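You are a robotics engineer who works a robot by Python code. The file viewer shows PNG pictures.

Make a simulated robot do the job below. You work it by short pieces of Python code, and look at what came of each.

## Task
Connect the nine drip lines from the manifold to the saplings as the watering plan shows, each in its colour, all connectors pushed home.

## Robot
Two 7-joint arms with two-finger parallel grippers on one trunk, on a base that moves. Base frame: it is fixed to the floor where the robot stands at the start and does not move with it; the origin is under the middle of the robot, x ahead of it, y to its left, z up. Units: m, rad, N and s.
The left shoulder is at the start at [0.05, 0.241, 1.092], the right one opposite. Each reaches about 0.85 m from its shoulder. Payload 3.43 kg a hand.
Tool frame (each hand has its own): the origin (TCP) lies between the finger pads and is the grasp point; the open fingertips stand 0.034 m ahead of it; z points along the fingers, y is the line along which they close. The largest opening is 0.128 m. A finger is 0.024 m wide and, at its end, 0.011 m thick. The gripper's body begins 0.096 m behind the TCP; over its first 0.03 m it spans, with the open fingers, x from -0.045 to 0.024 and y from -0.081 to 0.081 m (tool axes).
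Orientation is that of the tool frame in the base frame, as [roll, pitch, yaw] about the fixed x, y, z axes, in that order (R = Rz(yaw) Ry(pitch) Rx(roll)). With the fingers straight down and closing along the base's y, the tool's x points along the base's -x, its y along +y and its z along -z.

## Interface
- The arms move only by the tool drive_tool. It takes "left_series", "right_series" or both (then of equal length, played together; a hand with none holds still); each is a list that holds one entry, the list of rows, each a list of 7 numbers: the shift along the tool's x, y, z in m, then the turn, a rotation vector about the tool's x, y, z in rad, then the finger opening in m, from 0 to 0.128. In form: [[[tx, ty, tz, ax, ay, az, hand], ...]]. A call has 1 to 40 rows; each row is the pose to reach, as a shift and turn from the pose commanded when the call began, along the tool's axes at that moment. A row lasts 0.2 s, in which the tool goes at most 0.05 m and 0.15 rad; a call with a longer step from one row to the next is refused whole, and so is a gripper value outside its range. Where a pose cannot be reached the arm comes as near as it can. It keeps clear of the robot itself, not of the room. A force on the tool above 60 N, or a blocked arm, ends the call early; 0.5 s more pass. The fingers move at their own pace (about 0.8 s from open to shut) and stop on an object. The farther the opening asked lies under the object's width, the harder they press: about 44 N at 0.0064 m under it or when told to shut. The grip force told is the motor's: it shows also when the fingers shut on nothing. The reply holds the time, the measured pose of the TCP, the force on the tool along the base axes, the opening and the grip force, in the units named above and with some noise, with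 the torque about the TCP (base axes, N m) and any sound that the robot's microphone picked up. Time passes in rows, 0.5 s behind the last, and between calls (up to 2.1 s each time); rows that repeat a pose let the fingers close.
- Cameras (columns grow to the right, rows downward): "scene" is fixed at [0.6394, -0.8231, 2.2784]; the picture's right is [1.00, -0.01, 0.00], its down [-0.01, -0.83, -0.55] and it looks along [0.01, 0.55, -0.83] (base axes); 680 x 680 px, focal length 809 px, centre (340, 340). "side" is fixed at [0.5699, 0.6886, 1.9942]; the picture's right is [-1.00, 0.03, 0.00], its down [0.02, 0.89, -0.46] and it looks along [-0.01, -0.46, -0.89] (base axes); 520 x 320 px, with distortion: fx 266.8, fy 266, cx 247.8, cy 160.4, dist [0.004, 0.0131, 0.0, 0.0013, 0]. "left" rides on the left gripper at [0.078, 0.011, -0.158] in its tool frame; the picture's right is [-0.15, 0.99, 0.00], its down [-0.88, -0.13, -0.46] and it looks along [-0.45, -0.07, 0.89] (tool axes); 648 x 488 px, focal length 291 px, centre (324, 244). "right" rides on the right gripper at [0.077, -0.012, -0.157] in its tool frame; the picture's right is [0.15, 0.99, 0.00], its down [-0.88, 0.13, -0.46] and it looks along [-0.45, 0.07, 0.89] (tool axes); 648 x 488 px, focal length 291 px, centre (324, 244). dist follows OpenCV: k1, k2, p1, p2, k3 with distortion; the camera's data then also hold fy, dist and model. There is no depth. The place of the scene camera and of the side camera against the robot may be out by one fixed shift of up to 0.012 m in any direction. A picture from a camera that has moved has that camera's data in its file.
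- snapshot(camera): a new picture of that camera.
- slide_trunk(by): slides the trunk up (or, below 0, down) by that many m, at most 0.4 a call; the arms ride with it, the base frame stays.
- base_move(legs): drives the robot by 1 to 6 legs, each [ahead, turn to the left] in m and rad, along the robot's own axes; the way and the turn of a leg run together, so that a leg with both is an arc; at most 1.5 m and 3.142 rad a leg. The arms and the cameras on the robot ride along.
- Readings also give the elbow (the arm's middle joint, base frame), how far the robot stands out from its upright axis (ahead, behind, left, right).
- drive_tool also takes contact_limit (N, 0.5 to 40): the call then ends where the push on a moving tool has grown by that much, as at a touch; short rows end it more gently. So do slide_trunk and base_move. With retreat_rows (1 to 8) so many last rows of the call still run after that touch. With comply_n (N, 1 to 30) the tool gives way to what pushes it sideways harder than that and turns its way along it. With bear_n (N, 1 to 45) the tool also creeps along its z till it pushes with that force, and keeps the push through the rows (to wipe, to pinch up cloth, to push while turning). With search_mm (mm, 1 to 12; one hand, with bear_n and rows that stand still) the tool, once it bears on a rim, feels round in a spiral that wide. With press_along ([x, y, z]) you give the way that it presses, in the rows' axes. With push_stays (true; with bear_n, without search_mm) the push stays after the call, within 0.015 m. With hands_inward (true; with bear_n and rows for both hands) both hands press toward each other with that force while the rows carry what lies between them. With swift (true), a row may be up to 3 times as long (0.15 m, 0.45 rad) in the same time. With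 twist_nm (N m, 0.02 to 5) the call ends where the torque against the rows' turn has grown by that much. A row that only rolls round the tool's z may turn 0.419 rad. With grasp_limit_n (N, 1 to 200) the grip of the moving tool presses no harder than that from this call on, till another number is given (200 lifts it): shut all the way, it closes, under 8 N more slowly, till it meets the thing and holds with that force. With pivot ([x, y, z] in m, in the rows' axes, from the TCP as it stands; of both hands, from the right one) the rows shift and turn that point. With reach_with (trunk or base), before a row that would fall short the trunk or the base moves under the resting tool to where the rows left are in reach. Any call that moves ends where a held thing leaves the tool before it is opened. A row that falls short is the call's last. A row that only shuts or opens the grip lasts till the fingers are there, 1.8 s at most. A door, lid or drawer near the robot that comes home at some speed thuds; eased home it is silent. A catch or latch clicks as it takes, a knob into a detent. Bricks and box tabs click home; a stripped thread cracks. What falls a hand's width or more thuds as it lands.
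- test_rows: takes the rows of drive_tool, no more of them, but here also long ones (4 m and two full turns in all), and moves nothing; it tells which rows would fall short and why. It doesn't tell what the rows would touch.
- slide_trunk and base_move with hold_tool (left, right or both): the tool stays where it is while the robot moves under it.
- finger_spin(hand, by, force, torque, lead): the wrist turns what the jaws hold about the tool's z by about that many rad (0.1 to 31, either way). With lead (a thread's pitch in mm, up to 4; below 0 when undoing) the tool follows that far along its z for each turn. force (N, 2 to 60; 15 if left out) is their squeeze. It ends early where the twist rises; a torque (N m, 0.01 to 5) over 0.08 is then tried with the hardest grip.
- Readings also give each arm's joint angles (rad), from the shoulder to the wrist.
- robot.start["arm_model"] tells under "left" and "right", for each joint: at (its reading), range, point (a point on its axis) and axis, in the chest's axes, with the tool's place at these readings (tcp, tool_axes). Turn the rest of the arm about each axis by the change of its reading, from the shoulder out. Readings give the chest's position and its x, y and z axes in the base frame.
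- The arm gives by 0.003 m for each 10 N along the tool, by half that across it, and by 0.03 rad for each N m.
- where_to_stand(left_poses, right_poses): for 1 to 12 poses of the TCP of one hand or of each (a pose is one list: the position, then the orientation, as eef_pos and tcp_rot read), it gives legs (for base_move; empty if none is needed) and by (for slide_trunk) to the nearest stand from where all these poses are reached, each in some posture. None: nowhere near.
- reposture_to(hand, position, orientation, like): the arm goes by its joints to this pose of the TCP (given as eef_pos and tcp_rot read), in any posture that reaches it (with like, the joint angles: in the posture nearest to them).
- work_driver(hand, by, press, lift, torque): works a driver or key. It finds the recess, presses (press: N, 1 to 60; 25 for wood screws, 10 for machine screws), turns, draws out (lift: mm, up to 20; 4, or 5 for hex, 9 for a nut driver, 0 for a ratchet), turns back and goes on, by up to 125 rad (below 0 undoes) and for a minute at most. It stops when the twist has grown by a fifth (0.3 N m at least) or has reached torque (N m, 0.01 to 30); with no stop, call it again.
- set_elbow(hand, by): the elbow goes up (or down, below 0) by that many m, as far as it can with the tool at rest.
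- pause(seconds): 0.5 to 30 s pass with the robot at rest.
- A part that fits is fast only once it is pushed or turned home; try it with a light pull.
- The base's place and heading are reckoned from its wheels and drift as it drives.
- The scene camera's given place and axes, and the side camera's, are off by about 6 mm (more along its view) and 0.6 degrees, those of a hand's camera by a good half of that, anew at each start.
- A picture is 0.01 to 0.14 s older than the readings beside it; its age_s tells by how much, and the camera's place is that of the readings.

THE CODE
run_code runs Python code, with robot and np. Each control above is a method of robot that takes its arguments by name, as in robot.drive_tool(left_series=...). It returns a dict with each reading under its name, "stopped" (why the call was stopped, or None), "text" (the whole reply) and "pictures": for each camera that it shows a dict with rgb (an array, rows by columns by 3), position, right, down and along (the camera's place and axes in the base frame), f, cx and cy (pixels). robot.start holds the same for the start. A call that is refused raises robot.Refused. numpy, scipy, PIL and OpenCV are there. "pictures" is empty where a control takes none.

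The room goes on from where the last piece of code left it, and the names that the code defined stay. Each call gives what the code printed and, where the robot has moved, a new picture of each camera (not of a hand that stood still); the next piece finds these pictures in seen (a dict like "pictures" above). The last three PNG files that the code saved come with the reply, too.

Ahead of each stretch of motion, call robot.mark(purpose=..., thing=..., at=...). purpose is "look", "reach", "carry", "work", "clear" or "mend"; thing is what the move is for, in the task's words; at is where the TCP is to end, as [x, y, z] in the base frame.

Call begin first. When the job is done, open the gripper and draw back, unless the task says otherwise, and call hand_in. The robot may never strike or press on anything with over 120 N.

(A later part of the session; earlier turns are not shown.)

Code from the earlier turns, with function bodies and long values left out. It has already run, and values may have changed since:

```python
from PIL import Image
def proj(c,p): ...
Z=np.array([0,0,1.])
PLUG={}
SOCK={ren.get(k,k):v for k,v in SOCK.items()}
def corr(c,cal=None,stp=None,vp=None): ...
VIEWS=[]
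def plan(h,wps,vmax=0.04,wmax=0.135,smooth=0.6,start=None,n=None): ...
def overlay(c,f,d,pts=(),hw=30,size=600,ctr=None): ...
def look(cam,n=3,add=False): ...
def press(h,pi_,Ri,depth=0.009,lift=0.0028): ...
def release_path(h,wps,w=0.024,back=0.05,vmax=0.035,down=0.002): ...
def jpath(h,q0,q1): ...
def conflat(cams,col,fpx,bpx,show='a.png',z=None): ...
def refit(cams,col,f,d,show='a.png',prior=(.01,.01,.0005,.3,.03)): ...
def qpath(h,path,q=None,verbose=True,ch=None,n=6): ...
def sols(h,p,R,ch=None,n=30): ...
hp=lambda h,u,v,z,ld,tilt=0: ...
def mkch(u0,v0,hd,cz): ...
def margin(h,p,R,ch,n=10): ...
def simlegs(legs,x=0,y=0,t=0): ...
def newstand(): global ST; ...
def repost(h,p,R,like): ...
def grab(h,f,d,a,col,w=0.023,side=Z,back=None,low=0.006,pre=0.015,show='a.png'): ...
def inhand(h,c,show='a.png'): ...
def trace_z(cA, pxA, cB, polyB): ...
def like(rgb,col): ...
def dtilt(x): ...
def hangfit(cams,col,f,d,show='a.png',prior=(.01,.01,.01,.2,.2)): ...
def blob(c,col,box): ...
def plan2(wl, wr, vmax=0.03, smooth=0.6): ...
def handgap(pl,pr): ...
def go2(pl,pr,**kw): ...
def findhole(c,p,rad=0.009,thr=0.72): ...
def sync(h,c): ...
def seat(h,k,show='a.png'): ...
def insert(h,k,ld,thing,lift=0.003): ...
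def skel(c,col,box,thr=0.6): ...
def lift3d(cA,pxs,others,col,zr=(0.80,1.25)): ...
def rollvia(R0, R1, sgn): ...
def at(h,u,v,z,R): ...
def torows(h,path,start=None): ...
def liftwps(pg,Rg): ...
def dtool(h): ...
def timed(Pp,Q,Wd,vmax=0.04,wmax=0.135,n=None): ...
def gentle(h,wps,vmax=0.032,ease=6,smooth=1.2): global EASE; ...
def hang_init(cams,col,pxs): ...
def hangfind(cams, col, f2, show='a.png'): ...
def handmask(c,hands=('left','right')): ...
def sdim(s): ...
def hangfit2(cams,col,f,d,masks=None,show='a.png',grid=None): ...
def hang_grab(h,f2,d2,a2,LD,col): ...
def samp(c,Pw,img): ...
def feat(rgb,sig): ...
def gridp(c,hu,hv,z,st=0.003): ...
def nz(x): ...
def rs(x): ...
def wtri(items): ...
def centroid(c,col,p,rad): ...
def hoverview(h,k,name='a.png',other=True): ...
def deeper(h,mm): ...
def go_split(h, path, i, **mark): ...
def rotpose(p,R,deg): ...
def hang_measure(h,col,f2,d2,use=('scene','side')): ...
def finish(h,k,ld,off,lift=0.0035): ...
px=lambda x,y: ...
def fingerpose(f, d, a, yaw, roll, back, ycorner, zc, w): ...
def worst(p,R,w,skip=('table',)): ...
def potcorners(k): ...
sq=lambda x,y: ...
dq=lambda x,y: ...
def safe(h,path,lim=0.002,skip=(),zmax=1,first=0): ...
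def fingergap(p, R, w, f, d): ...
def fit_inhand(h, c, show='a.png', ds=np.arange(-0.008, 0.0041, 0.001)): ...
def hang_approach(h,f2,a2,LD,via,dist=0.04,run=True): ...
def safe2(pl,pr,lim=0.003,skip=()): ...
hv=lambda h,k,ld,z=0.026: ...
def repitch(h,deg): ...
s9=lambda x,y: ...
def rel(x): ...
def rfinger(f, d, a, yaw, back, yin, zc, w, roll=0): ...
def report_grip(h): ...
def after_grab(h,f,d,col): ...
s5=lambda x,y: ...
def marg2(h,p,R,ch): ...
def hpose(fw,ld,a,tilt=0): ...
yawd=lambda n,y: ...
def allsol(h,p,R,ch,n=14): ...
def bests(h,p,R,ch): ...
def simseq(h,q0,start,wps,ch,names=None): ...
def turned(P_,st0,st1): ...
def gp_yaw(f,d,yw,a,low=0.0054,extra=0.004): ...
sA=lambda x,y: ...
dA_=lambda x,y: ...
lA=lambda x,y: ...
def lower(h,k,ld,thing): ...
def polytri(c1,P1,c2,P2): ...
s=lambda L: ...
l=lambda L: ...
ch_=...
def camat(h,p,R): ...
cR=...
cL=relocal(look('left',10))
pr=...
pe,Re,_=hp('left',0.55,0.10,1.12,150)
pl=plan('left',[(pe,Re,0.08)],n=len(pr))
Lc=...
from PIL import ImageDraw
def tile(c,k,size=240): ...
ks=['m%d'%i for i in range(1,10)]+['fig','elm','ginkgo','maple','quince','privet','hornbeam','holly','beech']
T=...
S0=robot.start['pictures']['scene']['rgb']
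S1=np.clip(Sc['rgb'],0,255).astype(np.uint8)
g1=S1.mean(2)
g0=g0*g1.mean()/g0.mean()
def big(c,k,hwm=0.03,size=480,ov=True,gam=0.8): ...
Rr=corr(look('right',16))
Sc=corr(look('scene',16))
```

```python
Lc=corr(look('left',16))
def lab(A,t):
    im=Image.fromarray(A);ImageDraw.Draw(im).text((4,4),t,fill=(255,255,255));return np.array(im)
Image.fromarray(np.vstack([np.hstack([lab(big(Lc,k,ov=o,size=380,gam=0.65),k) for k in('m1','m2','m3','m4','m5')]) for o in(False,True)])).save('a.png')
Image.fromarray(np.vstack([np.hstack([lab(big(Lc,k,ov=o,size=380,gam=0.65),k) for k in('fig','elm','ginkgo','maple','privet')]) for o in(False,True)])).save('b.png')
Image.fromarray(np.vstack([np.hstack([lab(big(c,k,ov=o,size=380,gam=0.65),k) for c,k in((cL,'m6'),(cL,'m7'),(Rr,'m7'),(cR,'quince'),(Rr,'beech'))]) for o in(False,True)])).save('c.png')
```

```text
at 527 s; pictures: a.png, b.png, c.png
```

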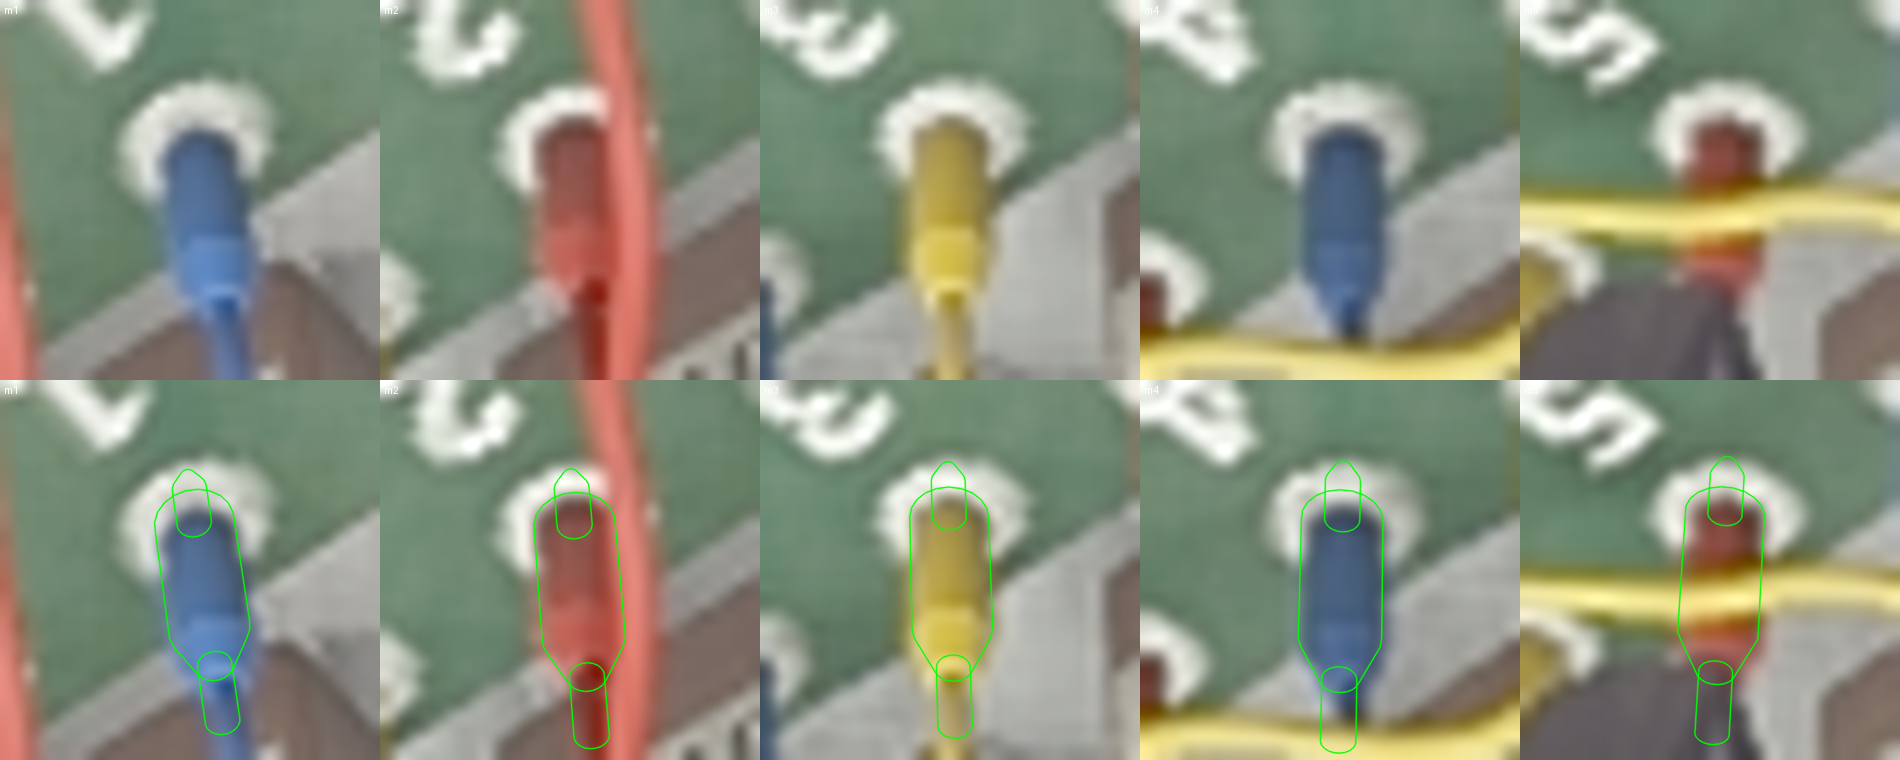

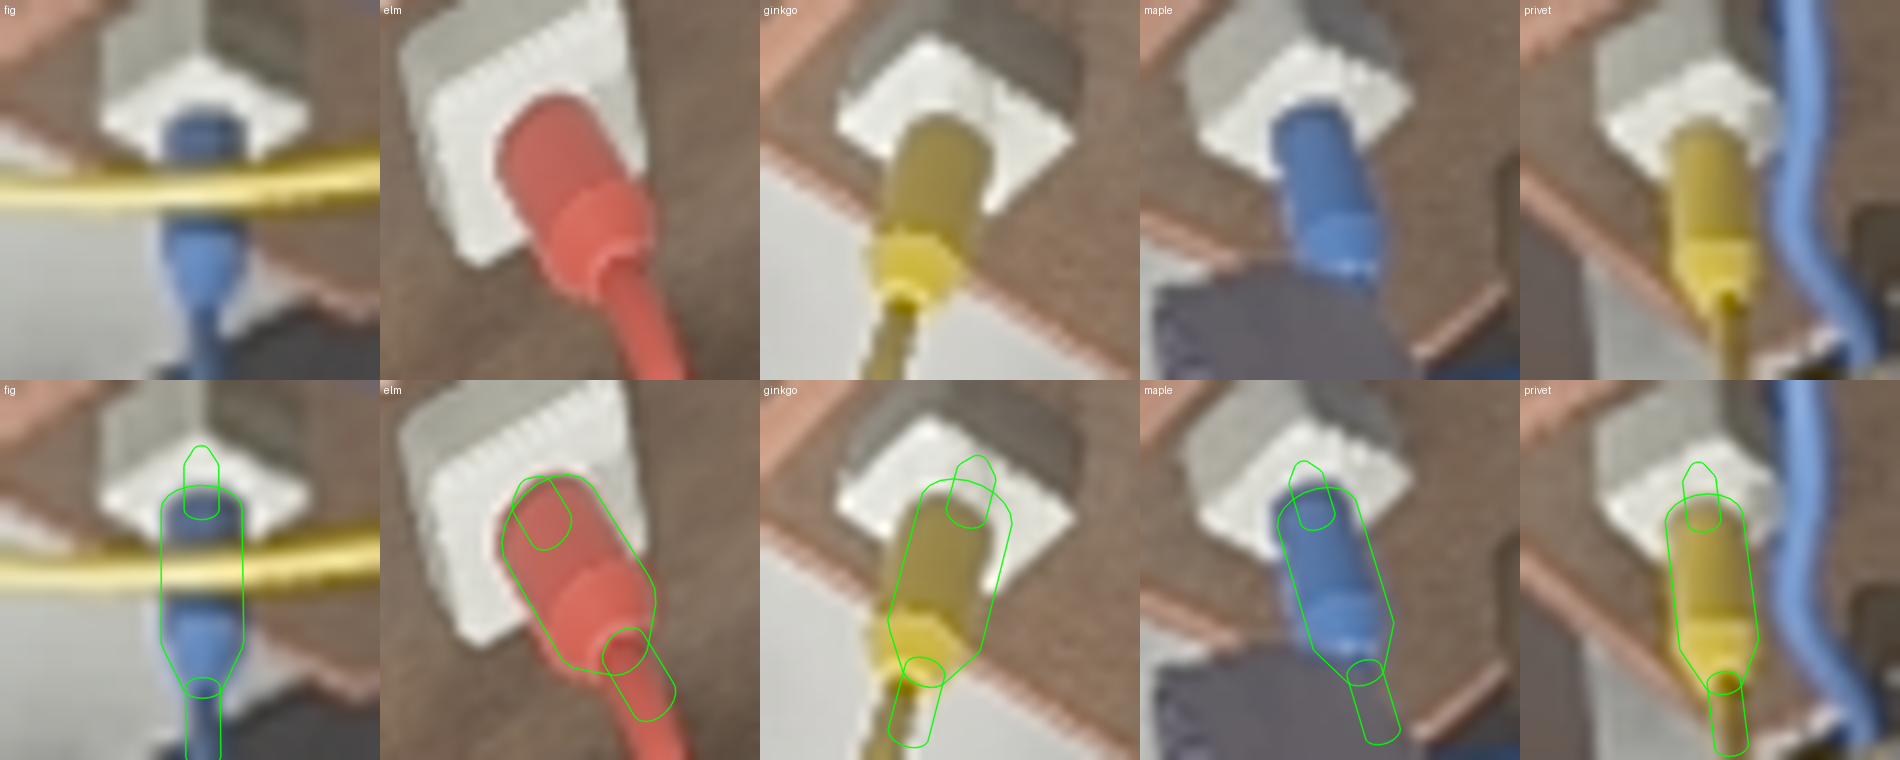

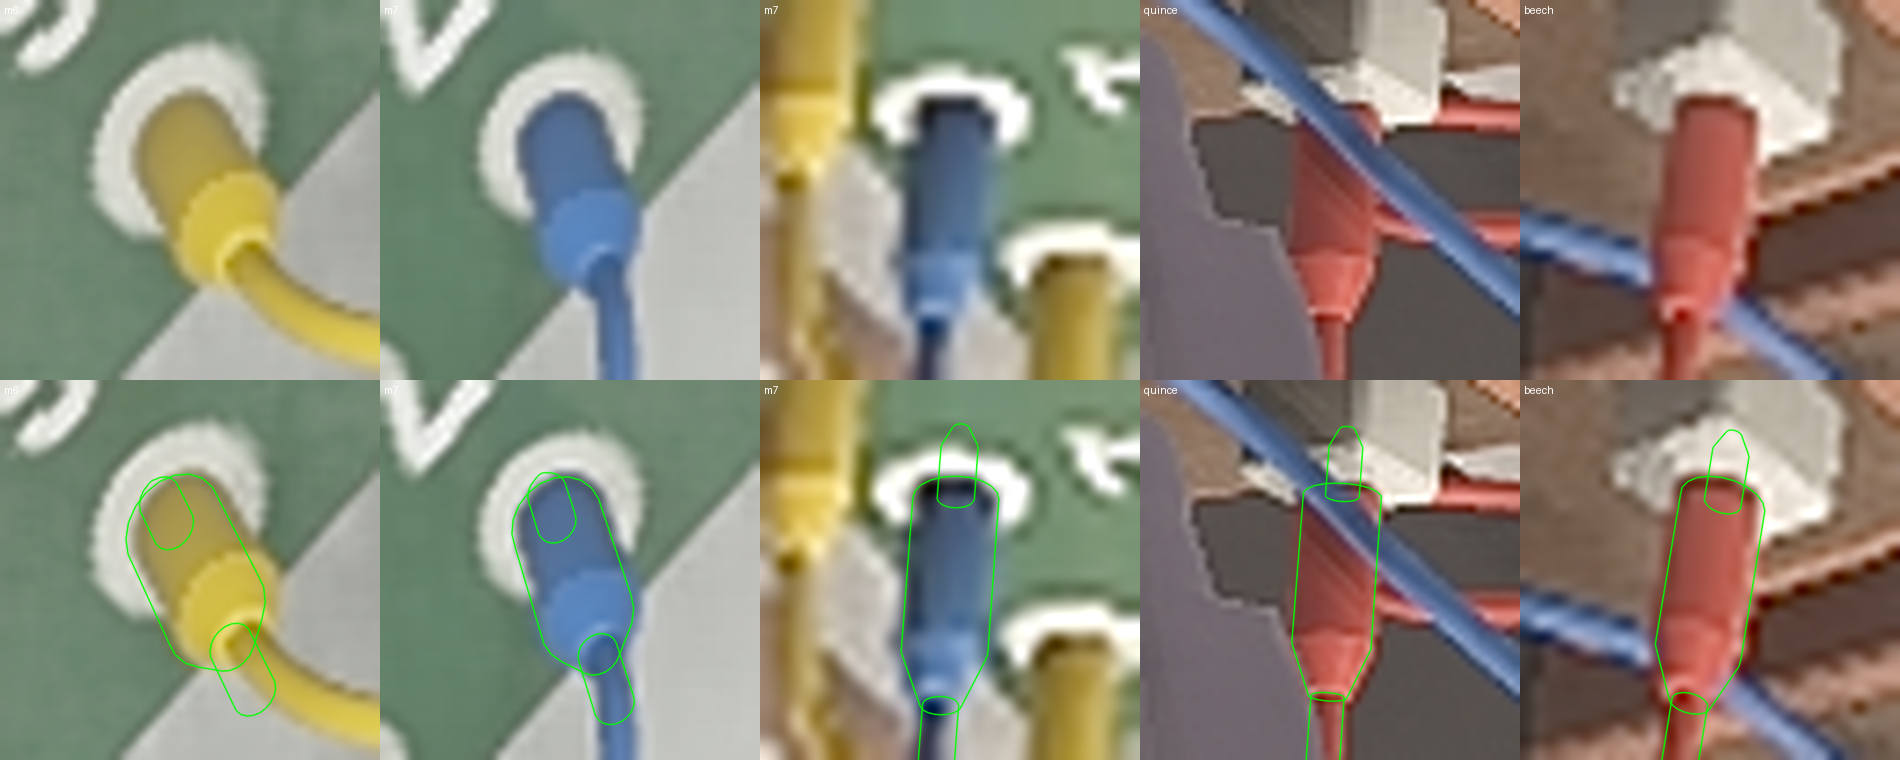

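```python
cands={}
for n,v in list(globals().items()):
    if isinstance(v,dict) and 'rgb' in v and 'position' in v: cands[n]=v
    elif isinstance(v,(list,tuple)) and len(v) and all(isinstance(x,dict) and 'rgb' in x for x in v): print('list',n,len(v))
print([(n,v.get('name'),v.get('st')) for n,v in cands.items()])
```

```text
list VIEWS 44
list cams 2
[('Rr', 'right', 4), ('L', 'left', 3), ('Sd', 'side', 0), ('s2', 'side', 0), ('c', 'right', 4), ('R1', 'right', None), ('L1', 'left', None), ('cs', 'scene', 0), ('cr', 'right', 1), ('c2', 'left', 4), ('c1', 'right', 1), ('cl0', 'left', 0), ('cl1', 'left', 1), ('R4', 'right', 1), ('S4', 'scene', 0), ('D4', 'side', None), ('R5', 'right', 1), ('S5', 'scene', 0), ('R6', 'right', 1), ('R7', 'right', 1), ('Sc', 'scene', 0), ('Lc', 'left', 4), ('Dc', 'side', 0), ('Rc1', 'right', 2), ('Rc2', 'right', 2), ('ft', None, None), ('Rc3', 'right', 2), ('Lc1', 'left', 2), ('Sc1', 'scene', 0), ('Sc2', 'scene', 0), ('sB', 'side', None), ('L0', 'left', 3), ('co', 'left', 4), ('im', 'left', 4), ('cc', 'side', 0), ('v33', 'right', 3), ('v34', 'right', 3), ('ch_', 'right', 4), ('Sd0', 'side', 0), ('tc', None, None), ('cam', None, None), ('cL', 'left', 4), ('cR', 'right', 4)]
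at 527 s; pictures: none, as the robot has not moved
```

```python
def views_of(k,first=0):
    out=[]
    for i,v in enumerate(VIEWS):
        if i<first or v['name'] not in('left','right') or 'rgb' not in v: continue
        c=corr(v,vp=v['vp']) if 'vp' in v else corr(v);m=SOCK[k]+Z*0.012;d=c['position']-m;u_,v_=proj(c,m)
        if (m-c['position'])@c['along']>0.05 and 25<u_<623 and 25<v_<310 and k not in v['det']: out.append((i,v['name'],round(np.linalg.norm(d),2),int(np.degrees(np.arcsin(d[2]/np.linalg.norm(d)))),c))
    return out
for k in('m1','m4'):
    o=views_of(k,10);print(k,[x[:4] for x in o])
    o=sorted(o,key=lambda x:x[2]/np.cos(np.radians(x[3])))[:10];o=sorted(o,key=lambda x:x[0]);T=[]
    for x in o:
        try:T.append(lab(big(x[4],k,ov=False,size=380,gam=0.7),'%s %s'%(k,x[:4])))
        except Exception as e:T.append(np.zeros((380,380,3),np.uint8))
    while len(T)<10:T.append(np.zeros((380,380,3),np.uint8))
    Image.fromarray(np.vstack([np.hstack(T[:5]),np.hstack(T[5:])])).save('a.png' if k=='m1' else 'b.png')
```

```text
m1 [(10, 'right', np.float64(0.22), 23), (11, 'right', np.float64(0.34), 39), (12, 'right', np.float64(0.55), 47), (13, 'right', np.float64(0.68), 46), (14, 'left', np.float64(0.76), 58), (16, 'right', np.float64(0.42), 32), (21, 'left', np.float64(0.42), 58), (22, 'right', np.float64(0.66), 34), (23, 'left', np.float64(0.29), 41), (24, 'right', np.float64(0.42), 35), (25, 'right', np.float64(0.42), 18), (26, 'left', np.float64(0.21), 57), (28, 'right', np.float64(0.54), 42), (32, 'left', np.float64(0.16), 43), (33, 'right', np.float64(0.41), 29), (34, 'right', np.float64(0.23), 43), (35, 'left', np.float64(0.41), 27), (37, 'right', np.float64(0.74), 35), (41, 'right', np.float64(0.72), 13), (43, 'right', np.float64(0.68), 12)]
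m4 [(16, 'right', np.float64(0.37), 38), (19, 'left', np.float64(0.18), 43), (24, 'right', np.float64(0.38), 40), (32, 'left', np.float64(0.25), 26), (33, 'right', np.float64(0.39), 31), (34, 'right', np.float64(0.26), 38), (35, 'left', np.float64(0.52), 21), (36, 'left', np.float64(0.48), 58), (37, 'right', np.float64(0.66), 40), (38, 'left', np.float64(0.27), 33), (40, 'left', np.float64(0.29), 33), (41, 'right', np.float64(0.61), 15), (43, 'right', np.float64(0.55), 15)]
at 527 s; pictures: a.png, b.png
```

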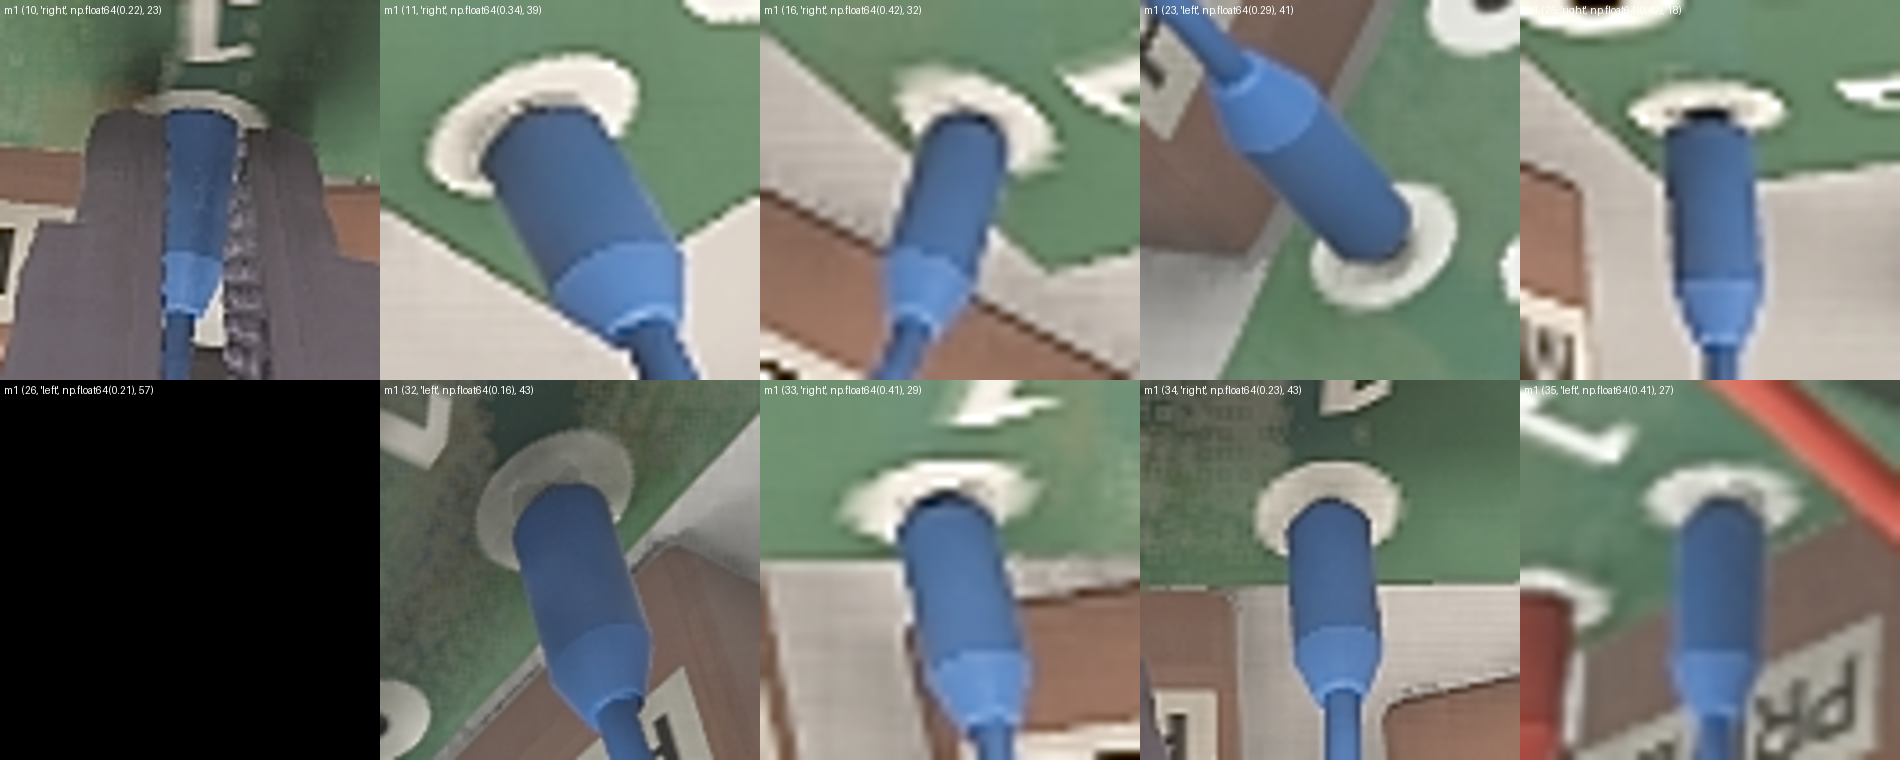

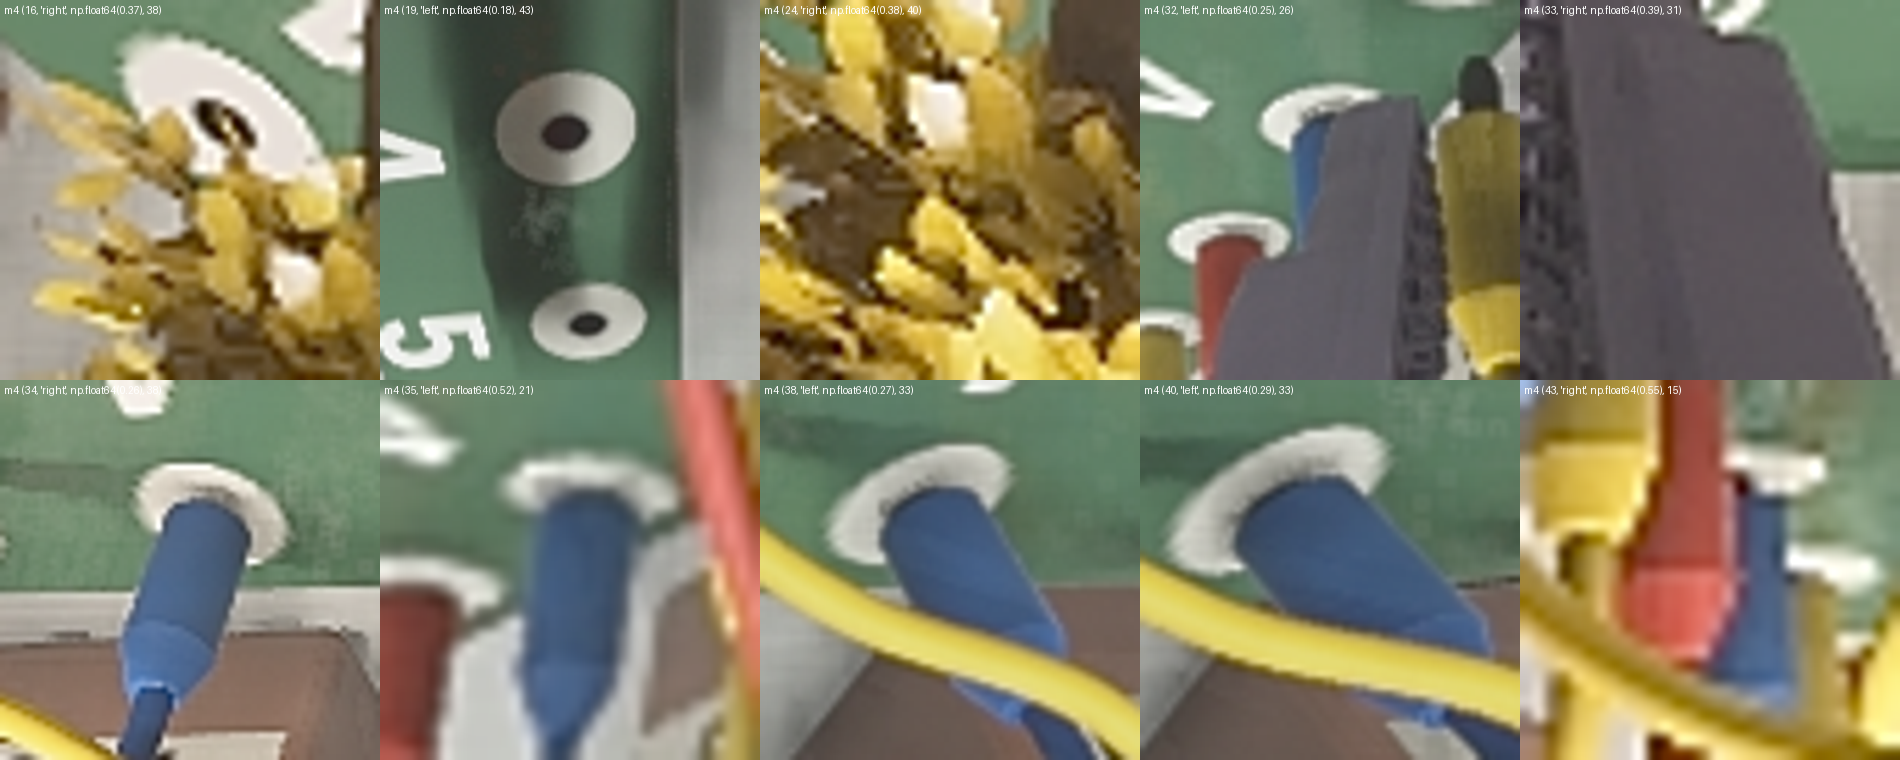

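```python
extra=[('cR',cR),('cL',cL),('Rr',Rr),('Lc',Lc),('ch',ch_)]
def allviews(k):
    last=max([i for i,v in enumerate(VIEWS) if k in v['det']]+[0])
    o=[(str(x[0]),)+x[1:] for x in views_of(k,last+1)]
    for n,c in extra:
        m=SOCK[k]+Z*0.012;d=c['position']-m;u_,v_=proj(c,m)
        if -d@c['along']>0.05 and 25<u_<623 and 25<v_<310:o.append((n,c['name'],round(np.linalg.norm(d),2),int(np.degrees(np.arcsin(d[2]/np.linalg.norm(d)))),c))
    return last,o
def sheet(ks,name,n=6,size=320):
    rows=[]
    for k in ks:
        last,o=allviews(k);o=sorted(o,key=lambda x:x[2]*(1+(x[3]/25)**2))[:n];T=[]
        for x in o:
            try:T.append(lab(big(x[4],k,hwm=0.022,ov=False,size=size,gam=0.7),'%s v%s %s d%.2f el%d (last %d)'%(k,x[0],x[1][0],x[2],x[3],last)))
            except Exception as e:T.append(np.zeros((size,size,3),np.uint8))
        while len(T)<n:T.append(np.zeros((size,size,3),np.uint8))
        rows.append(np.hstack(T))
    Image.fromarray(np.vstack(rows)).save(name)
sheet(['m2','m3','m5','m6','m7'],'a.png');sheet(['m8','fig','elm','ginkgo','maple'],'b.png');sheet(['quince','privet','hornbeam','holly','beech'],'c.png')
```

```text
at 527 s; pictures: a.png, b.png, c.png
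```

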